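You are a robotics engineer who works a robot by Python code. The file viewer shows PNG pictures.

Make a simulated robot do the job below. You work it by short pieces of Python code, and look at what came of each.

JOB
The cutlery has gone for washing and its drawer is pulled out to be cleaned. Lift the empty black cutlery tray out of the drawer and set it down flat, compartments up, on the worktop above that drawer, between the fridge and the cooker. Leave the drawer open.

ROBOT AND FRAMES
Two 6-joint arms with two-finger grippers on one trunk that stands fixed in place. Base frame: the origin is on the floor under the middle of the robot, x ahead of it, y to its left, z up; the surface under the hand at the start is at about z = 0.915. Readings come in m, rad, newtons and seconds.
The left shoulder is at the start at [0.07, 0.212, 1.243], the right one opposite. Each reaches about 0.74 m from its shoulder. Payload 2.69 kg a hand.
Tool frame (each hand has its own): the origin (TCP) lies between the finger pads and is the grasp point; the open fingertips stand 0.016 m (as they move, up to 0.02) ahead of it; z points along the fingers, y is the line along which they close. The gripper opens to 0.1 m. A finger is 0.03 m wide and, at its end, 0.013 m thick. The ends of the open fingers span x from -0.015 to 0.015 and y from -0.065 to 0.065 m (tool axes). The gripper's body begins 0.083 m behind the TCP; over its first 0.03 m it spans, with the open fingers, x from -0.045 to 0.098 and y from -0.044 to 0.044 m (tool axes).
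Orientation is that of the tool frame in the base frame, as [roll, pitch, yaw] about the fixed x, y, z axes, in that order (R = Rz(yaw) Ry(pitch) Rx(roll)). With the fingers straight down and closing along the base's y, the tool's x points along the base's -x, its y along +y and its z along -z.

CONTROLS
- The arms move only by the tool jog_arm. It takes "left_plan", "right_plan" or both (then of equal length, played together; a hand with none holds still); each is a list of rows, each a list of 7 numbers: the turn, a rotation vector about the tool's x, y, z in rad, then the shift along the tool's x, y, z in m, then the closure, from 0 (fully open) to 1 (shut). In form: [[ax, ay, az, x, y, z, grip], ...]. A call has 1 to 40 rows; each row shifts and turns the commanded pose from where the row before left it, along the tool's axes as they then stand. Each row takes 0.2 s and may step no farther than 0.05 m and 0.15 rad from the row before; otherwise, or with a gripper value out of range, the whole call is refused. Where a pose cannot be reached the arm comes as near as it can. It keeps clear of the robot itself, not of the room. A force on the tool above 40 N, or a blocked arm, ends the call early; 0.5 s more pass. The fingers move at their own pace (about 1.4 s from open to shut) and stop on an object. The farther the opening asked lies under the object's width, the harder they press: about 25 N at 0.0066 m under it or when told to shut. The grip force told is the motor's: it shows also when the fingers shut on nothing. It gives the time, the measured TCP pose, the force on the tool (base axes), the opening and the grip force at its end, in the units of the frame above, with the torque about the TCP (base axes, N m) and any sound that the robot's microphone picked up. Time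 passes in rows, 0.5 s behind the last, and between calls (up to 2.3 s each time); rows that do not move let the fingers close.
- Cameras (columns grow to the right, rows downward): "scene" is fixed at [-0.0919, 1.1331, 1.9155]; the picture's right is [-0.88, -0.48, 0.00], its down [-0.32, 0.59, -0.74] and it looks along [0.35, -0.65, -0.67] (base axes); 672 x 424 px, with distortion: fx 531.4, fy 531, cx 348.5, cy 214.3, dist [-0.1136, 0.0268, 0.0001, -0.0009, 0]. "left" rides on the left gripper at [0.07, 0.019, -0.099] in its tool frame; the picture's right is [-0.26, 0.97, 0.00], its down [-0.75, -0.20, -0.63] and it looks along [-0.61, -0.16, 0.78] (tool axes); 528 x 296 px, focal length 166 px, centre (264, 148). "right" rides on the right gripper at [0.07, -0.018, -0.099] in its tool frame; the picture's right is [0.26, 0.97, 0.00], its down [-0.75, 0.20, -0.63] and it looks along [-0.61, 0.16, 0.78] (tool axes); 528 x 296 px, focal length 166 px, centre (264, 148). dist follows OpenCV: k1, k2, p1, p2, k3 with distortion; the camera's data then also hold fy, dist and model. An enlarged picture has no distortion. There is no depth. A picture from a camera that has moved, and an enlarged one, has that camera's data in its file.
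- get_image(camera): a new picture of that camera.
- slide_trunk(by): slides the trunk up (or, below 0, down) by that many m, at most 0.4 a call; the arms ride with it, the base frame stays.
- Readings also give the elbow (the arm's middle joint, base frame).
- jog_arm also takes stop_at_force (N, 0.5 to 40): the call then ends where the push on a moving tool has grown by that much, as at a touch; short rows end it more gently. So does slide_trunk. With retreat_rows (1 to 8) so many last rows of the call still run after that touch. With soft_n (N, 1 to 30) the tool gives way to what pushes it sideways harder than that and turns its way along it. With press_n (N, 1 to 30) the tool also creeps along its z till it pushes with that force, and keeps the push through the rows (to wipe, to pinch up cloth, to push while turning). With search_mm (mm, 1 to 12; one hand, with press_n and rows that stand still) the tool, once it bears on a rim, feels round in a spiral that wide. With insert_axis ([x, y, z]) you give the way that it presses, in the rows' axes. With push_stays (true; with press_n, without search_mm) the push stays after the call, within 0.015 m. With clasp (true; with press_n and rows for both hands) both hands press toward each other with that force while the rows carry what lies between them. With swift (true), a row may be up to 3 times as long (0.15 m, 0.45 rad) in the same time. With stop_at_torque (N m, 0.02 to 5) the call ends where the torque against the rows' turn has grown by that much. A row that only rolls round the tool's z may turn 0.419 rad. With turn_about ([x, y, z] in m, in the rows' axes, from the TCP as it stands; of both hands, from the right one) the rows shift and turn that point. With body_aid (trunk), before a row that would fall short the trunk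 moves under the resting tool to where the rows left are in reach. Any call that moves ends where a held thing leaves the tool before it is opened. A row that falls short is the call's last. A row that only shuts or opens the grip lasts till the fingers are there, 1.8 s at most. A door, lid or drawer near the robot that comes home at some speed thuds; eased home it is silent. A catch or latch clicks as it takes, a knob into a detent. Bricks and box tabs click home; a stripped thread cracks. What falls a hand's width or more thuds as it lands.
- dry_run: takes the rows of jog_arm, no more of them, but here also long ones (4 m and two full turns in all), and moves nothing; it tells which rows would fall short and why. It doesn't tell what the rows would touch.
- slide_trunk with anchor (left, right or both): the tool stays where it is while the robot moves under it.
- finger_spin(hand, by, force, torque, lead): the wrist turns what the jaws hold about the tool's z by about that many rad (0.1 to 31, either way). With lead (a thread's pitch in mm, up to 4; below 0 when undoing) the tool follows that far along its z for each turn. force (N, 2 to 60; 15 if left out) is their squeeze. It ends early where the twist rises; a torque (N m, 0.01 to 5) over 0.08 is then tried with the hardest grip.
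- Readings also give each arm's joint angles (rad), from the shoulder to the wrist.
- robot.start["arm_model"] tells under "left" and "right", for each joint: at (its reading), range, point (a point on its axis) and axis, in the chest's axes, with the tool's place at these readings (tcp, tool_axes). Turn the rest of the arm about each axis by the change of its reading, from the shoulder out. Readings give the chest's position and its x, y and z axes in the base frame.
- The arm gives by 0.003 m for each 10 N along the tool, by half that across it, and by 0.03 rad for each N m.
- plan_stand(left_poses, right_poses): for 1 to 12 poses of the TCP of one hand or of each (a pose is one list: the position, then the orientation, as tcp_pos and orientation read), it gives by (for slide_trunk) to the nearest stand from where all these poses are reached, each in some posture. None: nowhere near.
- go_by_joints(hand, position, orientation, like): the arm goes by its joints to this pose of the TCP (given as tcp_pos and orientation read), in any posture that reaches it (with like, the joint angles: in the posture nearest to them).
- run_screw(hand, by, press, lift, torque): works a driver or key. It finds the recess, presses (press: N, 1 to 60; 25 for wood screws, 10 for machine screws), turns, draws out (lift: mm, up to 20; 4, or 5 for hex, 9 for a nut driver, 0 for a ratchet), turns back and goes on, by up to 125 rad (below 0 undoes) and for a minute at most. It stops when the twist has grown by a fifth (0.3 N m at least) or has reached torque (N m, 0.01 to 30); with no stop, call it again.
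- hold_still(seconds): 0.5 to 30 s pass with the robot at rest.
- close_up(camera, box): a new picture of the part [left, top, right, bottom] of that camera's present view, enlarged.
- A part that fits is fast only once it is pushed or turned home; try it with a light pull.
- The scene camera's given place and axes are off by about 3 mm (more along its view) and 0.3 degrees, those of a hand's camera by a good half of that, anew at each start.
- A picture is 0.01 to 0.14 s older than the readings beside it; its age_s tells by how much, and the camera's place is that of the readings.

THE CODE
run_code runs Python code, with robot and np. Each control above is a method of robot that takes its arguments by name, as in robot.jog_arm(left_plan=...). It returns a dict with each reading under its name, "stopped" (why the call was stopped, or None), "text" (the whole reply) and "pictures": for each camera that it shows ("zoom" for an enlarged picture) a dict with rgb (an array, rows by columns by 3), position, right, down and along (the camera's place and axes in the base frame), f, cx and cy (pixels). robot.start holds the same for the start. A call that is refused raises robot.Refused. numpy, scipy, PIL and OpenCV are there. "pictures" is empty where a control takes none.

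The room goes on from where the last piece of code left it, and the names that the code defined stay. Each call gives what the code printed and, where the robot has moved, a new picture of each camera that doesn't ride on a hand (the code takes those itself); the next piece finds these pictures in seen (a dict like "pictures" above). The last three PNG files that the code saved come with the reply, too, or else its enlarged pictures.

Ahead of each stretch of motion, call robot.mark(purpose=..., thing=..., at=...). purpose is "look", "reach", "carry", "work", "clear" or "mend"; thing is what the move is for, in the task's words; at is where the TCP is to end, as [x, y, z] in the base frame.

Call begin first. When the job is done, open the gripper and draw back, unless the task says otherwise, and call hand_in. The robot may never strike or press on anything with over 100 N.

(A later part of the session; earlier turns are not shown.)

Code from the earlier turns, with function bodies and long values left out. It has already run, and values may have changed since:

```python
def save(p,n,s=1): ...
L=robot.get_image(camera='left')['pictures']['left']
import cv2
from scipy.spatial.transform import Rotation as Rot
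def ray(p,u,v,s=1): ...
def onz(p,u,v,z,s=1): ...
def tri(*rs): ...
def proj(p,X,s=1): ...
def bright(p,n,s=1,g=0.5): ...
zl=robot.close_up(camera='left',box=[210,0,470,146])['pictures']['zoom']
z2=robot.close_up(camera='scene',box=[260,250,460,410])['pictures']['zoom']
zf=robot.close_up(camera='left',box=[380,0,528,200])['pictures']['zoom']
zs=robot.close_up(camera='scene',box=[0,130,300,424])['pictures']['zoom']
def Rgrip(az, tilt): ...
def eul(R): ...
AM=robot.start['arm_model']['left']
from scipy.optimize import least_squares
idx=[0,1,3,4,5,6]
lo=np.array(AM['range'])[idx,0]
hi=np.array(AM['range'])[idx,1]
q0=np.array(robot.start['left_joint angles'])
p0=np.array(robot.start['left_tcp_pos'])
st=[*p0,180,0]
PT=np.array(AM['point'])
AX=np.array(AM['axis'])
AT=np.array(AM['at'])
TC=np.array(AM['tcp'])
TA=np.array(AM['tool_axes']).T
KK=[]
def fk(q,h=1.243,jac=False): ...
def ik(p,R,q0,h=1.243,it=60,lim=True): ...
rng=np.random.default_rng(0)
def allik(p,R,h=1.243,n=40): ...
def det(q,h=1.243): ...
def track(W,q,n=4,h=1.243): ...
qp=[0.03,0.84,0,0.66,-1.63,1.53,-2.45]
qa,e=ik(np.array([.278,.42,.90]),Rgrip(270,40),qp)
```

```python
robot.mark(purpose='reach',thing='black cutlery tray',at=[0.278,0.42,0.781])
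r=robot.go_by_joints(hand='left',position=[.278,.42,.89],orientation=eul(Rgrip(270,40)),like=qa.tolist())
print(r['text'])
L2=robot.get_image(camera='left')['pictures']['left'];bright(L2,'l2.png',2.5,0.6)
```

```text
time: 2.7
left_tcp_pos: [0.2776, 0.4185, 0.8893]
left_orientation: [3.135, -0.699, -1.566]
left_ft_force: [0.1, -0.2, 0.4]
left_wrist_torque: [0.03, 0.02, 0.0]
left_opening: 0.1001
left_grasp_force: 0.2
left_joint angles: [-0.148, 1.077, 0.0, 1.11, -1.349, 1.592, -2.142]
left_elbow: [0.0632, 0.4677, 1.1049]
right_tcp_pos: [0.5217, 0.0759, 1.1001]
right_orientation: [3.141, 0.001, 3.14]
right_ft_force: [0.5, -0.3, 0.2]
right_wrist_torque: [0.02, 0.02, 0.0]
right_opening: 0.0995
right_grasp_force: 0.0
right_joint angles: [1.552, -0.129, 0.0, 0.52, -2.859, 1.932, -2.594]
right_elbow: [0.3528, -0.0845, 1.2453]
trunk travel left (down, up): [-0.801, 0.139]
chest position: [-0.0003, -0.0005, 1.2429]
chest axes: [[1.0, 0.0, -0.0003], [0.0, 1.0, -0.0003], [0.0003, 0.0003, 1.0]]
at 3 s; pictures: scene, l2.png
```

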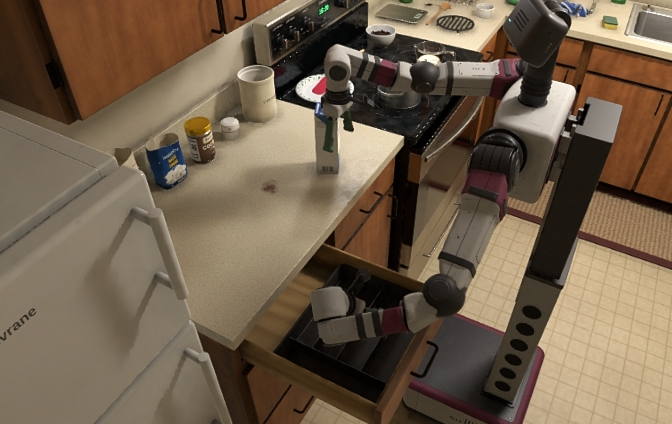

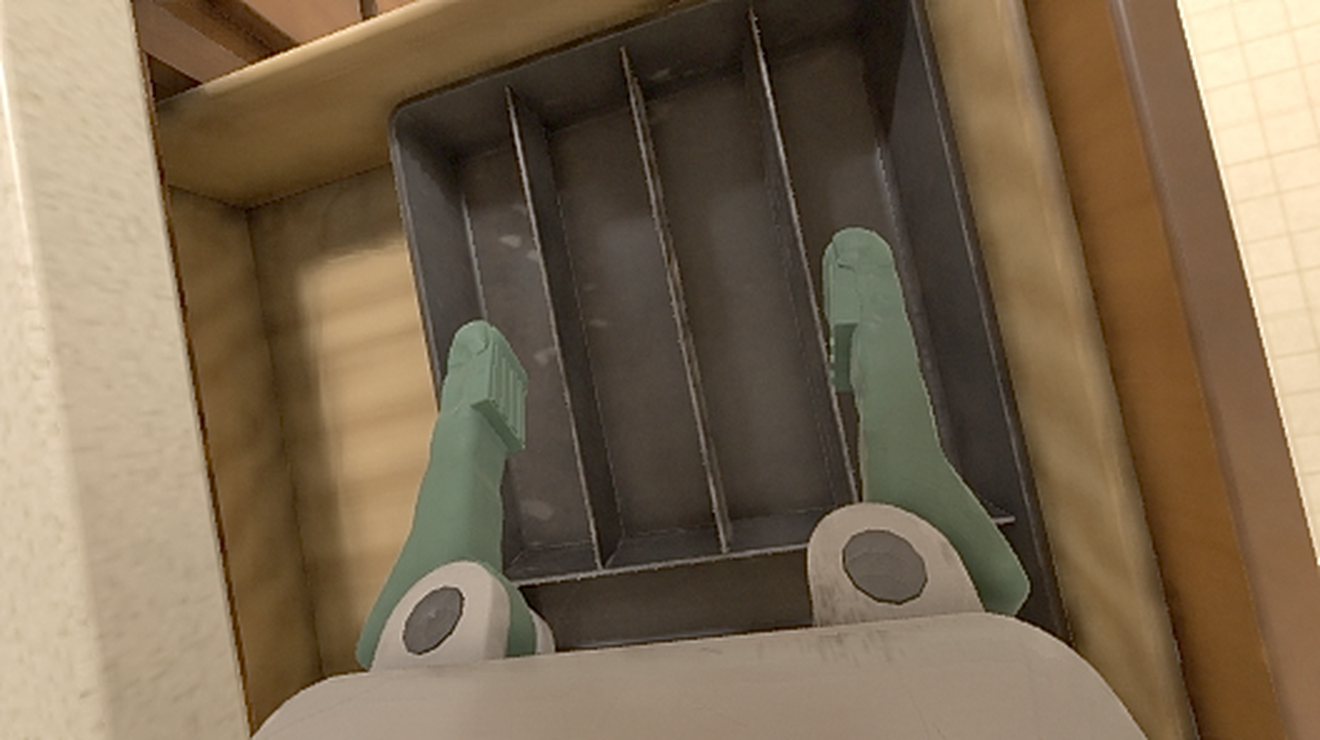

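```python
for n,uv in [('D2r',(623,48)),('D2m',(677,310)),('D2c',(724,552)),('D1r',(507,88)),('D1c',(598,566)),('D3r',(752,10)),('crossnear',(1013,520))]: print(n,onz(L2,*uv,0.795,2.5).round(4))
for n,uv in [('far',(392,150)),('far',(432,370)),('near',(920,10)),('near',(1030,480)),('R',(560,55))]: print(n,onz(L2,*uv,0.80,2.5).round(4))
print(tri(ray(L2,623,48,2.5),ray(zl,189,248,2),ray(z2,798,176,2)))
print(tri(ray(L2,724,552,2.5),ray(zl,663,110,2),ray(z2,547,564,2)))
print(tri(ray(L2,513,241,2.5),ray(zl,318,358,2),ray(z2,570,240,2)))
print('front inner top',onz(L2,1060,200,0.84,2.5).round(3),'front panel',onz(L2,1160,200,0.87,2.5).round(3),'counter',onz(L2,190,330,0.88,2.5).round(3))
```

```text
D2r [0.2805 0.2507 0.795 ]
D2m [0.2799 0.3944 0.795 ]
D2c [0.2809 0.5217 0.795 ]
D1r [0.3489 0.2511 0.795 ]
D1c [0.3493 0.5204 0.795 ]
D3r [0.2122 0.2536 0.795 ]
crossnear [0.1467 0.5241 0.795 ]
far [0.4224 0.2683 0.8   ]
far [0.4224 0.3976 0.8   ]
near [0.1404 0.2835 0.8   ]
near [0.139  0.5053 0.8   ]
R [0.3139 0.2474 0.8   ]
(array([0.278 , 0.2517, 0.7948]), [0.0025, 0.0009, 0.0028])
(array([0.279 , 0.5214, 0.7946]), [0.0019, 0.0012, 0.0031])
(array([0.3792, 0.319 , 0.755 ]), [0.0019, 0.0005, 0.0025])
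front inner top [0.132 0.394 0.84 ] front panel [0.131 0.407 0.87 ] counter [0.462 0.374 0.88 ]
at 3 s; pictures: none, as the robot has not moved
```

```python
cmd=[np.array([.278,.42,.89]),Rgrip(270,40)]
def rows_for(poses,grips):
    p,R=cmd;out=[]
    if np.isscalar(grips):grips=[grips]*len(poses)
    for (pn,Rn),g in zip(poses,grips):
        out.append([*Rot.from_matrix(R.T@Rn).as_rotvec(),*(R.T@(np.array(pn)-p)),g]);p,R=np.array(pn),Rn
    return [[float(v) for v in row] for row in out]
def go(poses,grips,**k):
    global cmd
    r=robot.jog_arm(left_plan=rows_for(poses,grips),**k)
    cmd=[np.array(poses[-1][0]),poses[-1][1]]
    if r['stopped']: cmd=[np.array(r['left_tcp_pos']),Rot.from_euler('xyz',r['left_orientation']).as_matrix()]
    print('stopped:',r['stopped']);print('\n'.join(l for l in r['text'].split('\n') if not l.startswith(('right_','chest axes')) or l.startswith('right_tcp')))
    return r
def ease(n): 
    s=np.linspace(0,1,n+1)[1:];return s*s*(3-2*s)
def line(p1,n): return [(cmd[0]+(np.array(p1)-cmd[0])*s,cmd[1]) for s in ease(n)]
r=go(line([.280,.421,.782],9),0.66)
L3=robot.get_image(camera='left')['pictures']['left'];bright(L3,'l3.png',2.5,0.6)
```

```text
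stopped: None
time: 4.9
left_tcp_pos: [0.2804, 0.4216, 0.7828]
left_orientation: [-3.141, -0.703, -1.569]
left_ft_force: [0.4, 0.3, 0.2]
left_wrist_torque: [-0.01, 0.0, -0.02]
left_opening: 0.0343
left_grasp_force: 0.0
left_joint angles: [0.073, 0.836, 0.0, 0.576, -1.618, 1.566, -2.503]
left_elbow: [0.1152, 0.4255, 1.0535]
right_tcp_pos: [0.5216, 0.0759, 1.1001]
left joints allow a turn about the tool's z of: [0.524, -5.411]
trunk travel left (down, up): [-0.801, 0.139]
chest position: [-0.0004, -0.0005, 1.2429]
at 5 s; pictures: scene, l3.png
```

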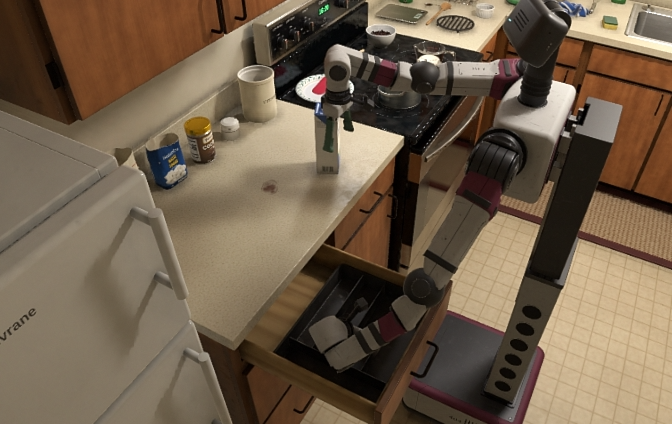

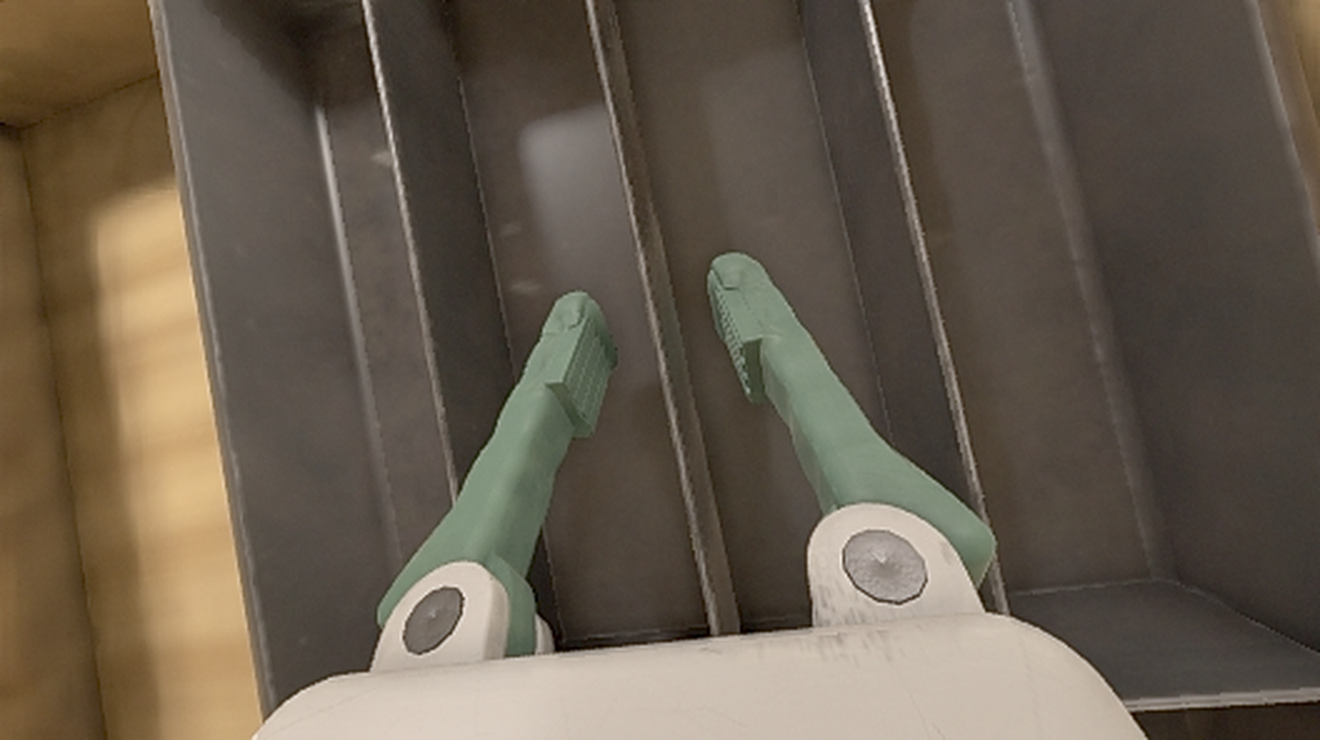

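```python
print([onz(L3,*uv,0.795,2.5).round(4) for uv in [(590,5),(657,330),(715,630)]])
r=go([tuple(cmd)],1.0)
L4=robot.get_image(camera='left')['pictures']['left'];bright(L4,'l4.png',2.5,0.6)
```

```text
[array([0.2797, 0.3268, 0.795 ]), array([0.2791, 0.4181, 0.795 ]), array([0.2795, 0.4972, 0.795 ])]
stopped: None
time: 6.6
left_tcp_pos: [0.2806, 0.4217, 0.7825]
left_orientation: [3.137, -0.698, -1.567]
left_ft_force: [0.7, 0.1, -1.7]
left_mean force: [-0.21, -0.23, -0.18]
left_wrist_torque: [0.01, 0.01, 0.02]
left_opening: 0.0041
left_grasp_force: 23.3
left_joint angles: [0.068, 0.838, 0.0, 0.59, -1.621, 1.562, -2.491]
left_elbow: [0.1154, 0.4219, 1.0492]
right_tcp_pos: [0.5223, 0.0765, 1.1002]
left joints allow a turn about the tool's z of: [0.524, -5.411]
trunk travel left (down, up): [-0.801, 0.139]
chest position: [0.0007, 0.0007, 1.2424]
at 7 s; pictures: scene, l4.png
```

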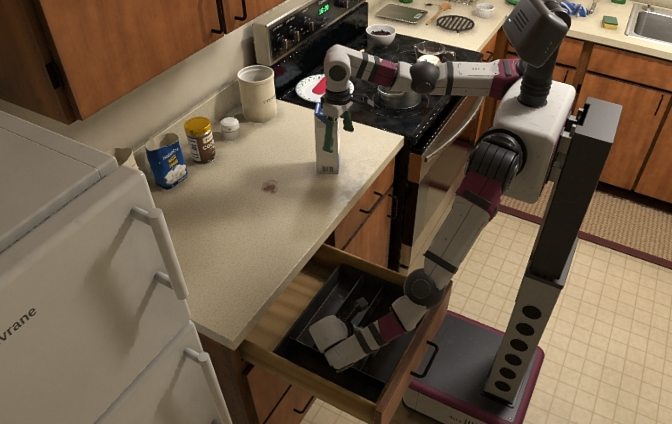

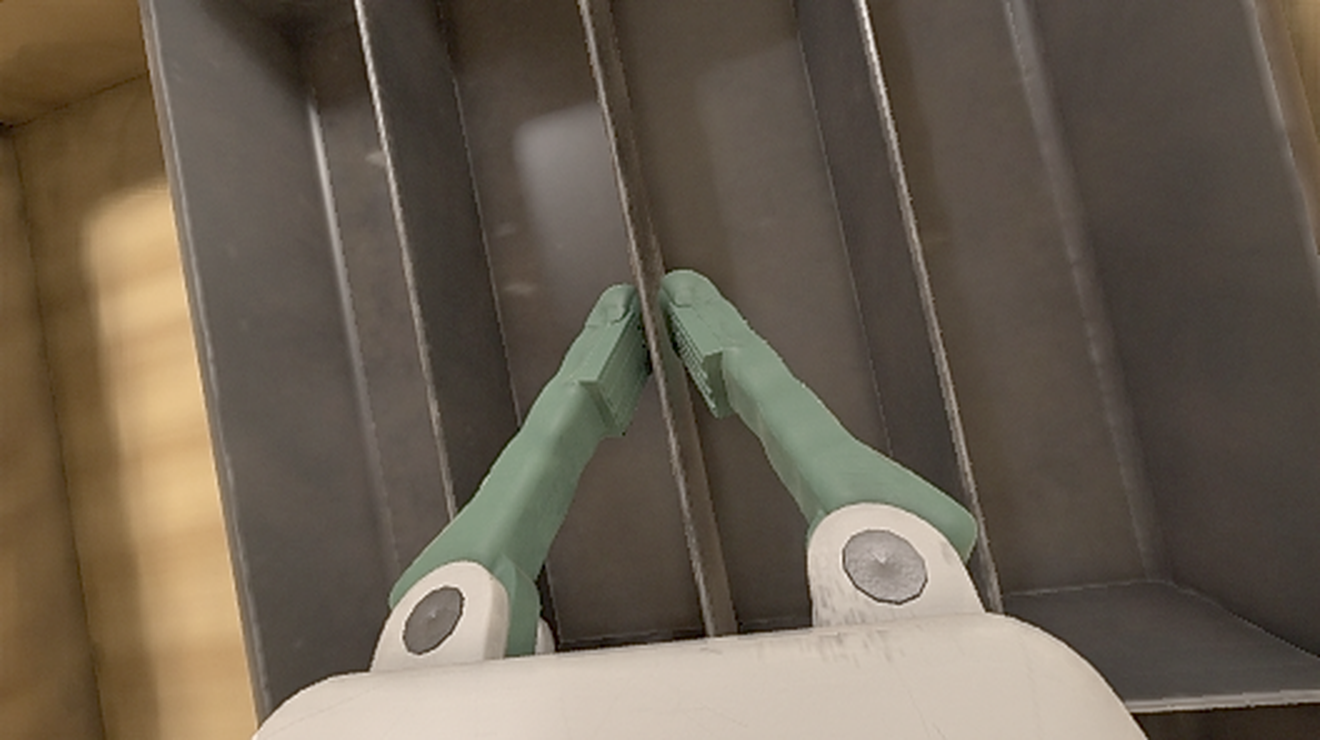

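```python
pg=np.array(r['left_tcp_pos']);Rg=Rot.from_euler('xyz',r['left_orientation']).as_matrix()
robot.mark(purpose='carry',thing='black cutlery tray',at=[0.665,0.41,0.946])
r=go(line([.291,.421,.885],10),1.0)
L5=robot.get_image(camera='left')['pictures']['left'];bright(L5,'l5.png',2.5,0.6)
z5=robot.close_up(camera='scene',box=[230,220,470,400])['pictures']['zoom'];bright(z5,'z5.png',2,0.6)
```

```text
stopped: None
time: 9.0
left_tcp_pos: [0.2925, 0.4226, 0.8865]
left_orientation: [3.139, -0.701, -1.567]
left_ft_force: [-0.8, 0.5, -5.5]
left_wrist_torque: [0.0, 0.0, 0.0]
left_opening: 0.0041
left_grasp_force: 22.9
left_joint angles: [-0.075, 1.047, 0.0, 1.038, -1.398, 1.625, -2.155]
left_elbow: [0.0815, 0.4616, 1.0958]
right_tcp_pos: [0.5223, 0.0765, 1.1001]
left joints allow a turn about the tool's z of: [0.698, -5.061]
trunk travel left (down, up): [-0.801, 0.139]
chest position: [0.0007, 0.0006, 1.2425]
at 9 s; pictures: scene, l5.png, z5.png
```

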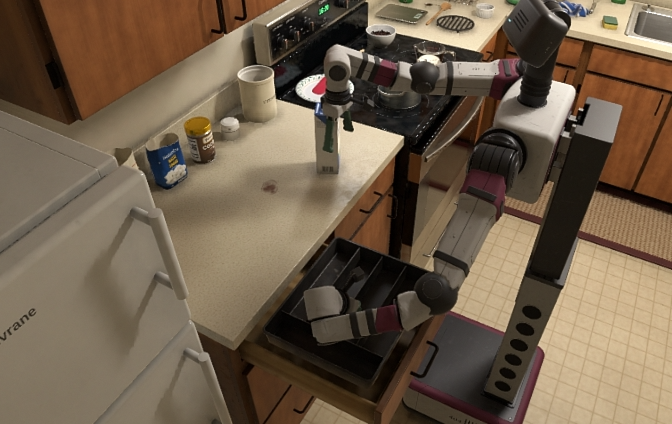

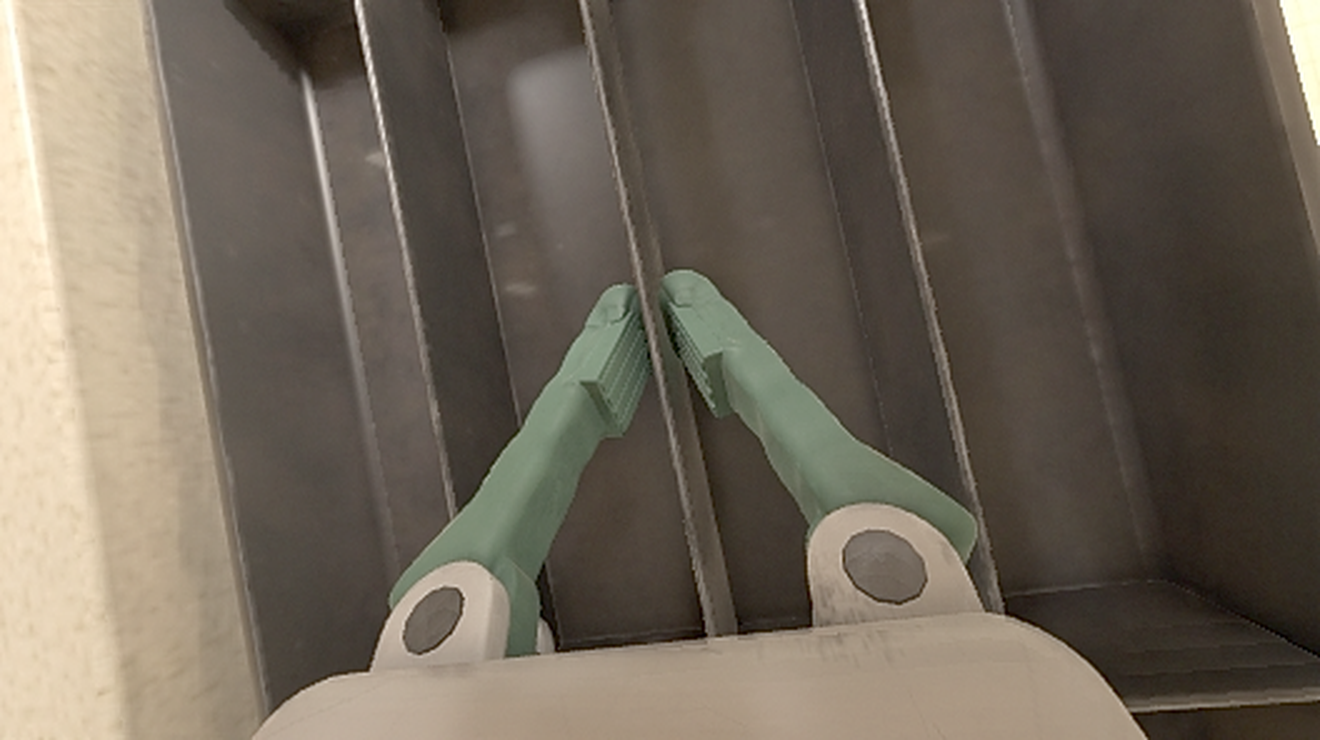

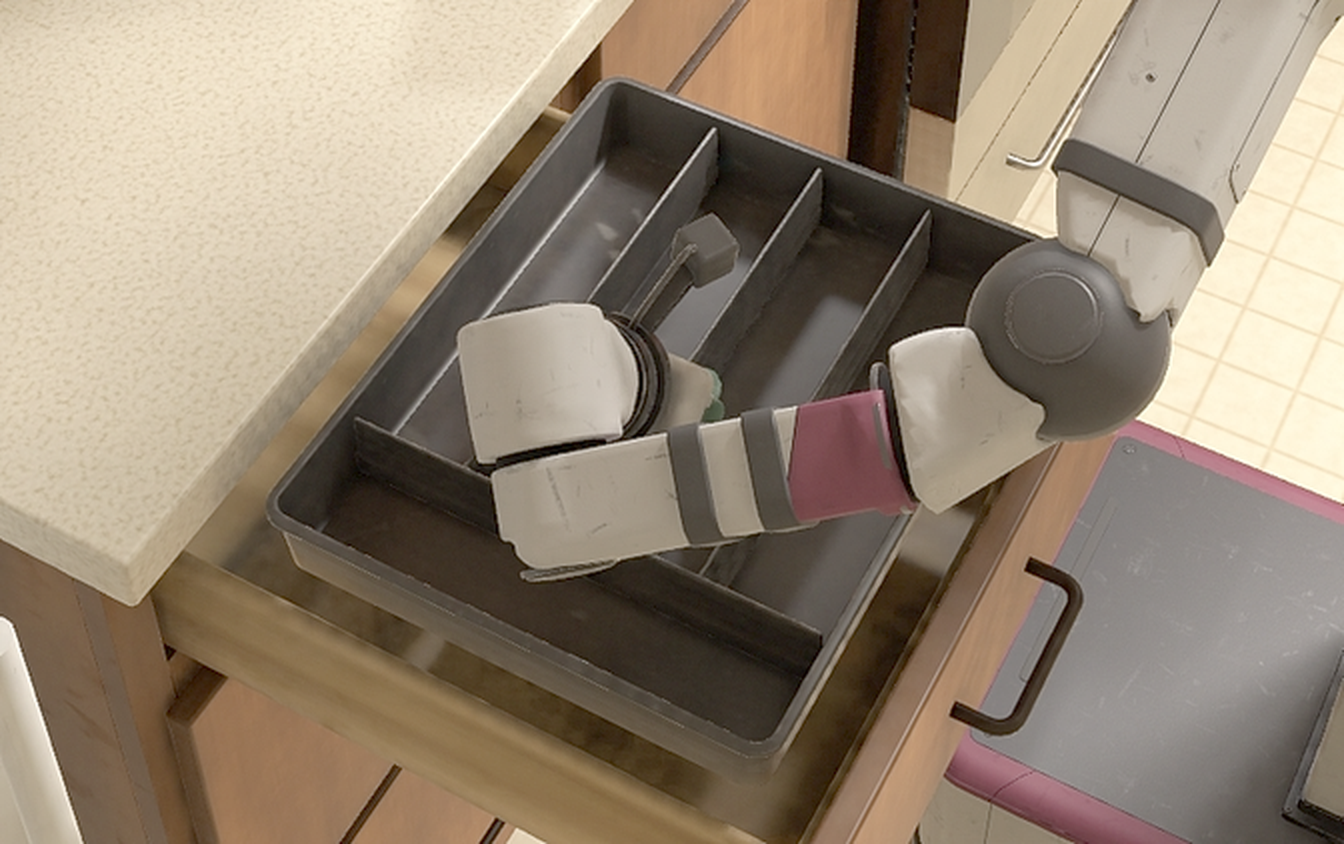

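```python
def ss(t,a,b):
    s=np.clip((t-a)/(b-a),0,1);return s*s*(3-2*s)
poses=[];N=32
for k in range(1,N+1):
    u=ss(k,6,29)
    zz=.885+(.995-.885)*ss(k,0,8)-(.995-.956)*ss(k,24,32)
    poses.append((np.array([.291+(.663-.291)*u,.421+(.41-.421)*u,zz]),Rgrip(270+90*u,40)))
q=np.array(r['left_joint angles']);em=0
for p,R in poses:
    q,e=ik(p,R,q);em=max(em,e)
print(q.round(2),em)
d=robot.dry_run(left_plan=rows_for(poses,1.0));print(d['text'])
```

```text
[ 0.83  0.7   0.    0.54 -2.29  0.88 -0.48] 9.480101443603369e-06
every row is in reach
at 9 s; pictures: scene
```

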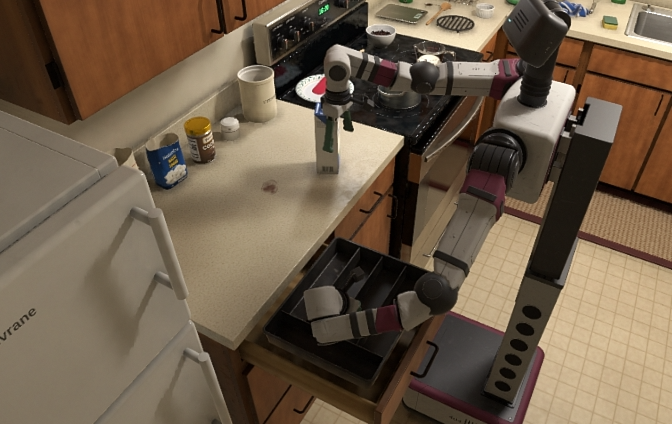

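```python
r=go(poses,1.0)
L6=robot.get_image(camera='left')['pictures']['left'];bright(L6,'l6.png',2,0.6)
R6=robot.get_image(camera='right')['pictures']['right'];bright(R6,'r6.png',2,0.7)
z6=robot.close_up(camera='scene',box=[120,160,400,360])['pictures']['zoom'];bright(z6,'z6.png',2,0.6)
```

```text
stopped: None
time: 16.2
left_tcp_pos: [0.6628, 0.4107, 0.9563]
left_orientation: [3.136, -0.696, -0.001]
left_ft_force: [0.0, 0.5, -4.5]
left_wrist_torque: [0.0, -0.01, 0.01]
left_opening: 0.0041
left_grasp_force: 22.6
left_joint angles: [0.817, 0.7, 0.0, 0.579, -2.292, 0.901, -0.466]
left_elbow: [0.2951, 0.3652, 1.1261]
right_tcp_pos: [0.5236, 0.077, 1.098]
left joints allow a turn about the tool's z of: [2.443, -3.316]
trunk travel left (down, up): [-0.801, 0.139]
chest position: [0.0016, 0.0007, 1.2436]
at 16 s; pictures: scene, l6.png, r6.png, z6.png
```

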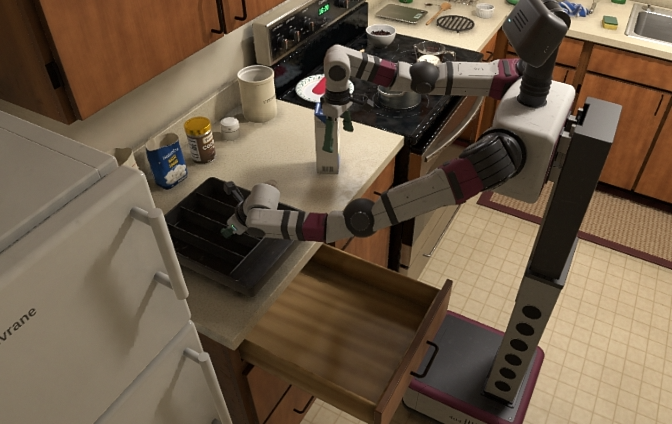

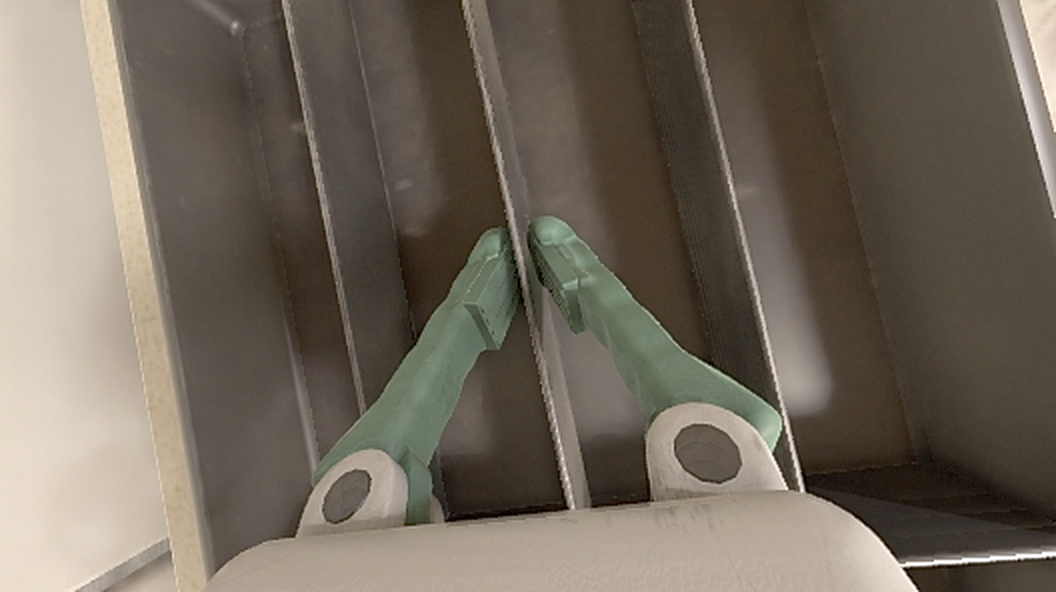

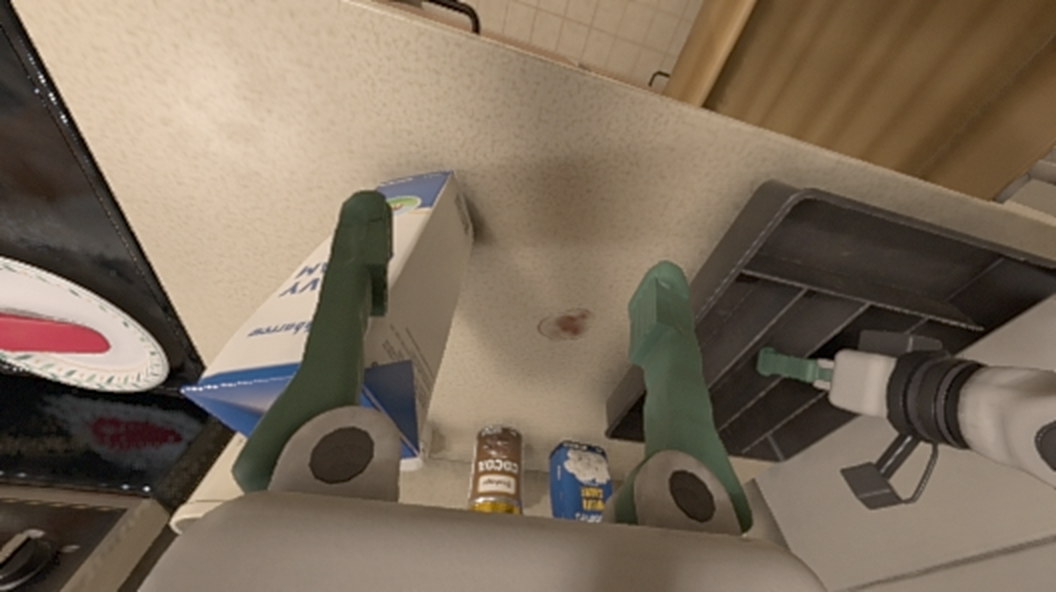

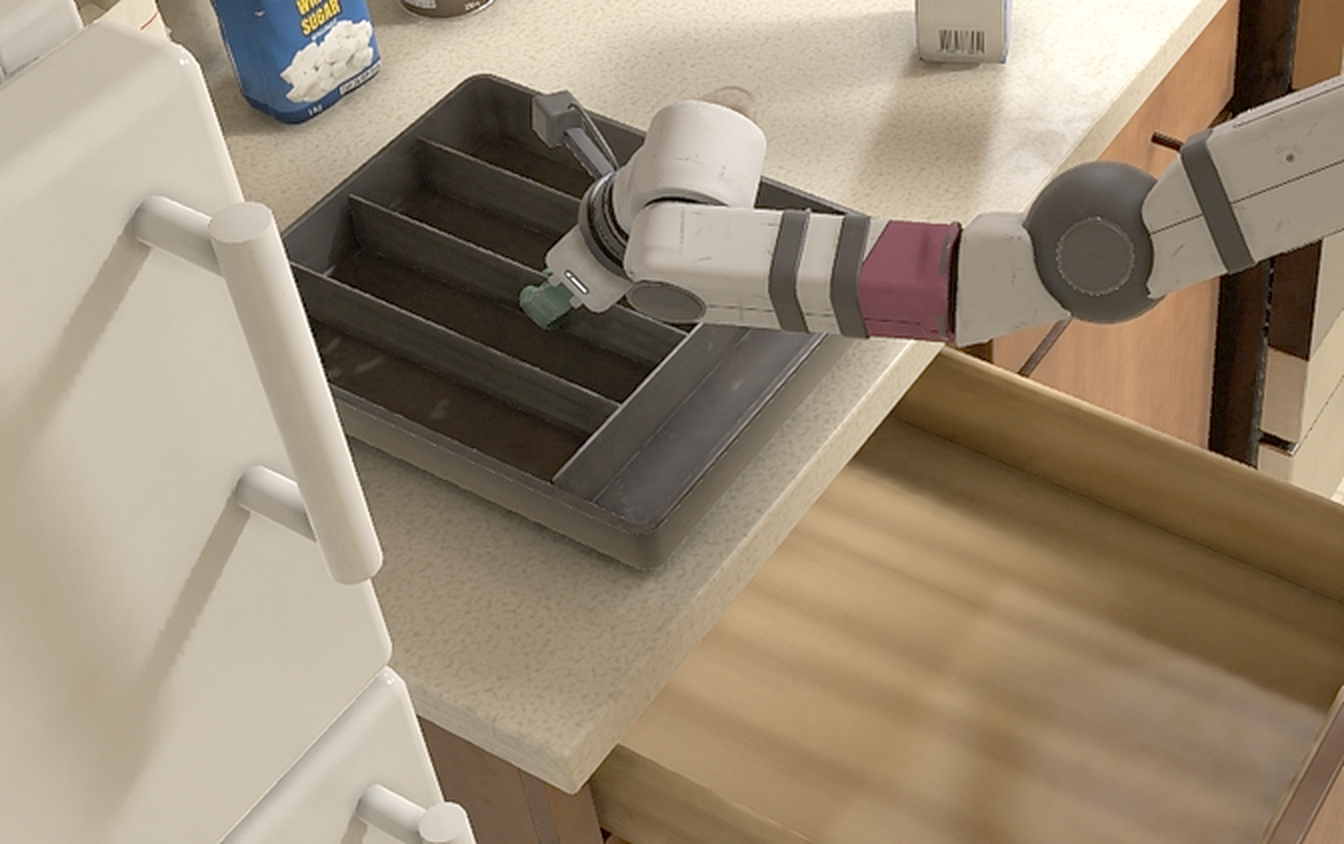

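```python
ps=[(cmd[0]+np.array([0,0,-0.002*k]),cmd[1]) for k in range(1,10)]
r=go(ps,1.0,stop_at_force=4.0)
```

```text
stopped: stopped in row 6 (left hand): the force on the tool changed by as much as was asked; the commanded pose now lies on the row's line, as far along as the tool got
time: 18.0
left_tcp_pos: [0.6605, 0.4096, 0.9492]
left_orientation: [3.138, -0.699, -0.002]
left_ft_force: [-0.2, 0.3, -1.6]
left_wrist_torque: [-0.01, 0.02, -0.02]
left_opening: 0.0041
left_grasp_force: 23.2
left_joint angles: [0.813, 0.693, 0.0, 0.559, -2.281, 0.88, -0.485]
left_elbow: [0.2966, 0.3647, 1.1261]
right_tcp_pos: [0.522, 0.0764, 1.099]
left joints allow a turn about the tool's z of: [2.443, -3.491]
trunk travel left (down, up): [-0.801, 0.139]
chest position: [-0.0, -0.0005, 1.2426]
stopped in row 6 (left hand): the force on the tool changed by as much as was asked; the commanded pose now lies on the row's line, as far along as the tool got
at 18 s; pictures: scene
```

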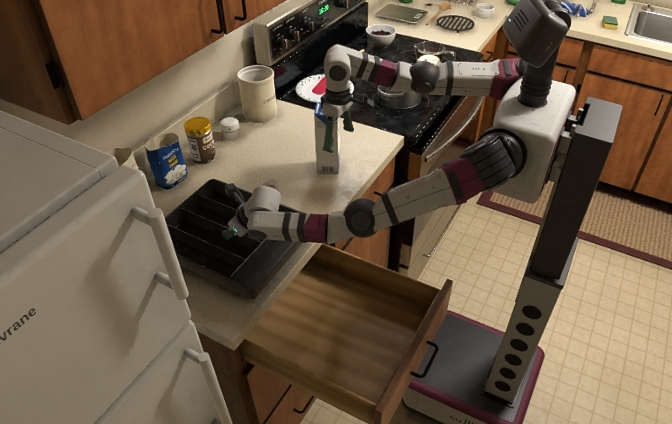

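```python
end=[0.57,0.41,1.085]
robot.mark(purpose='clear',thing='black cutlery tray',at=end)
print(robot.dry_run(left_plan=rows_for(line(end,8),0.66))['text'])
r=go([tuple(cmd)],0.66)
if r['left_opening']>0.025 and not r['stopped']:
    r=go(line(end,8),[0.66]*3+[0.0]*5)
L7=robot.get_image(camera='left')['pictures']['left'];bright(L7,'l7.png',2,0.7)
R7=robot.get_image(camera='right')['pictures']['right'];bright(R7,'r7.png',2,0.7)
z7=robot.close_up(camera='scene',box=[120,160,400,360])['pictures']['zoom'];bright(z7,'z7.png',2,0.6)
```

```text
every row is in reach
stopped: None
time: 19.7
left_tcp_pos: [0.6625, 0.4102, 0.9486]
left_orientation: [3.136, -0.699, -0.001]
left_ft_force: [0.2, -0.3, 0.9]
left_mean force: [0.0, -0.09, -0.28]
left_wrist_torque: [-0.01, 0.01, 0.03]
left_opening: 0.0341
left_grasp_force: 0.0
left_joint angles: [0.819, 0.691, 0.0, 0.539, -2.276, 0.871, -0.497]
left_elbow: [0.295, 0.3617, 1.1269]
right_tcp_pos: [0.5218, 0.0764, 1.0993]
left joints allow a turn about the tool's z of: [2.443, -3.491]
trunk travel left (down, up): [-0.801, 0.139]
chest position: [-0.0003, -0.0005, 1.2426]
stopped: None
time: 21.5
left_tcp_pos: [0.5704, 0.4096, 1.0859]
left_orientation: [-3.14, -0.698, -0.006]
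left_ft_force: [-0.7, -0.2, -0.3]
left_wrist_torque: [-0.02, -0.01, -0.02]
left_opening: 0.1002
left_grasp_force: 0.0
left_joint angles: [0.595, 1.042, 0.0, 1.379, -2.14, 1.342, 0.0]
left_elbow: [0.2198, 0.4427, 1.15]
right_tcp_pos: [0.5216, 0.0763, 1.0995]
left joints allow a turn about the tool's z of: [2.967, -2.967]
trunk travel left (down, up): [-0.801, 0.139]
chest position: [0.0011, -0.0002, 1.2427]
at 22 s; pictures: scene, l7.png, r7.png, z7.png
```

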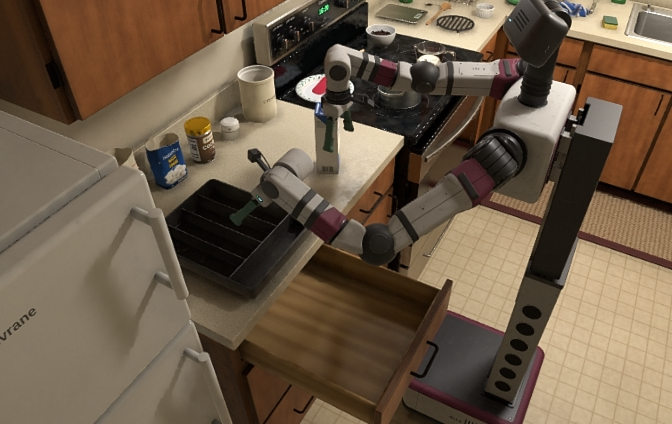

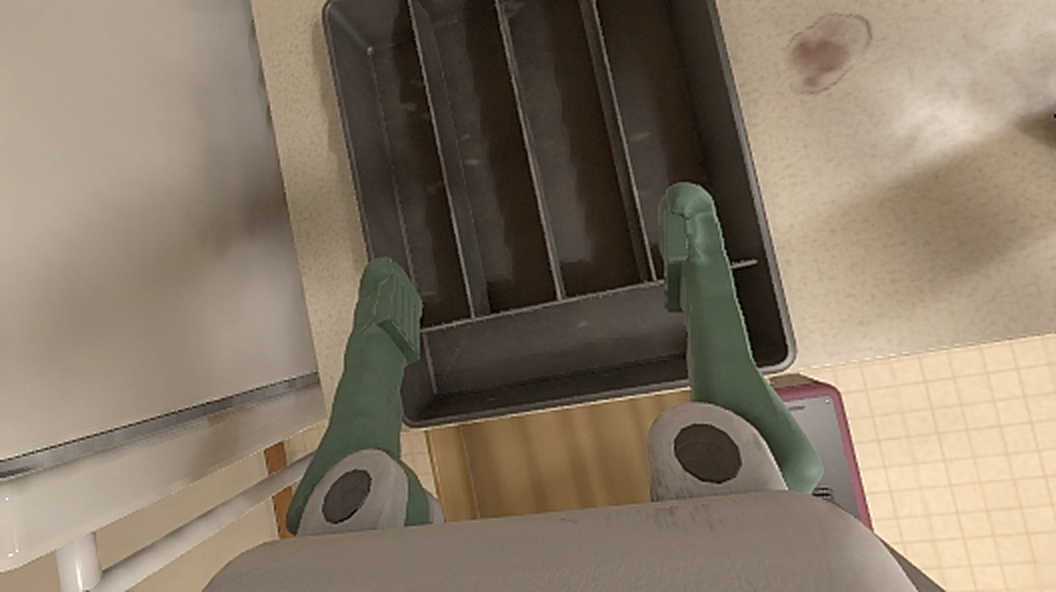

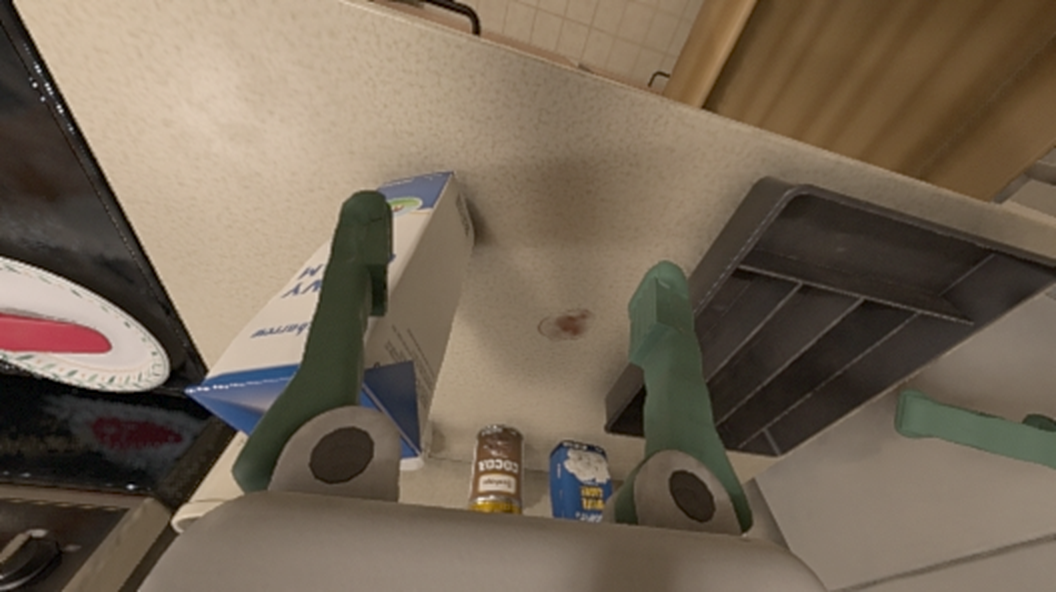

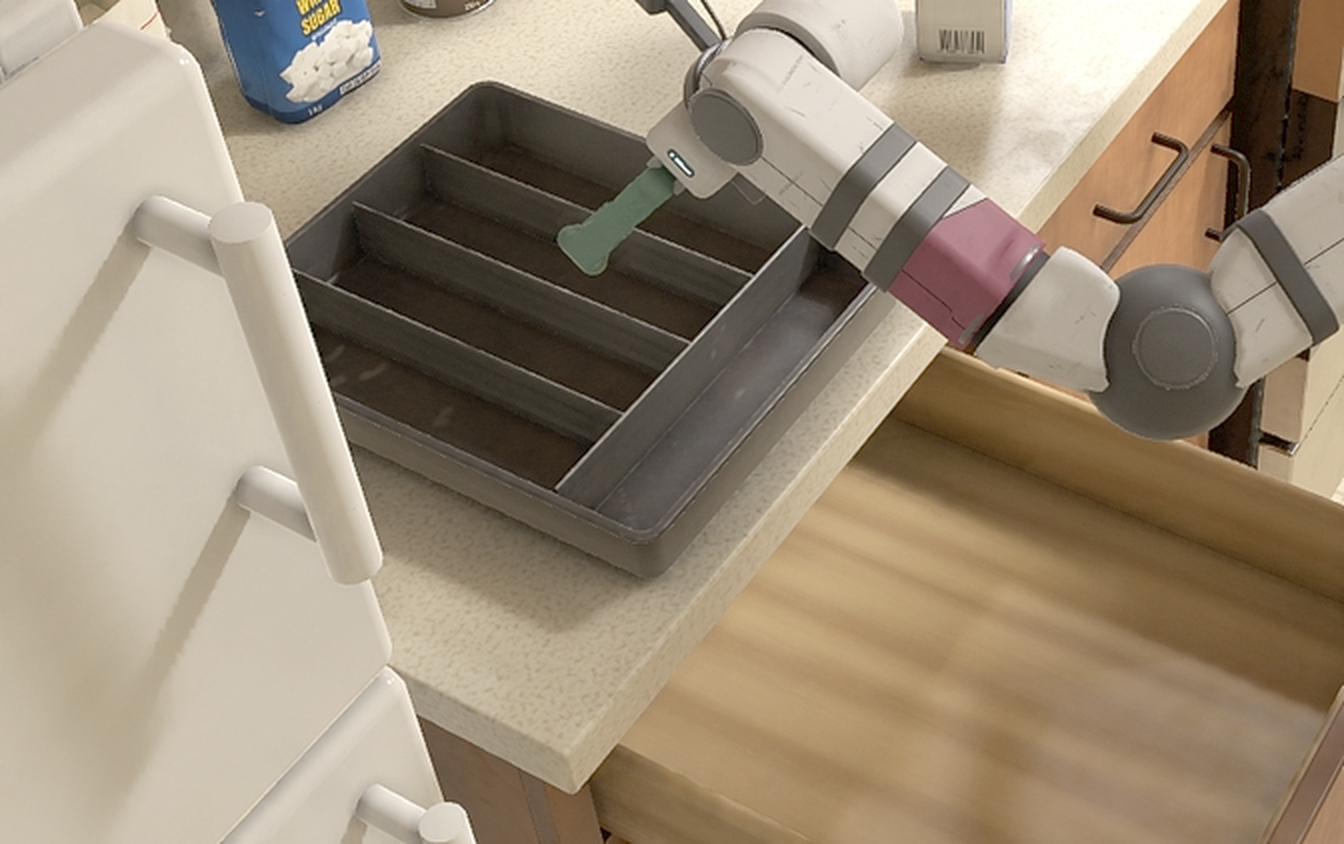

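Request:
hand_in()

```text
Handed in.
```

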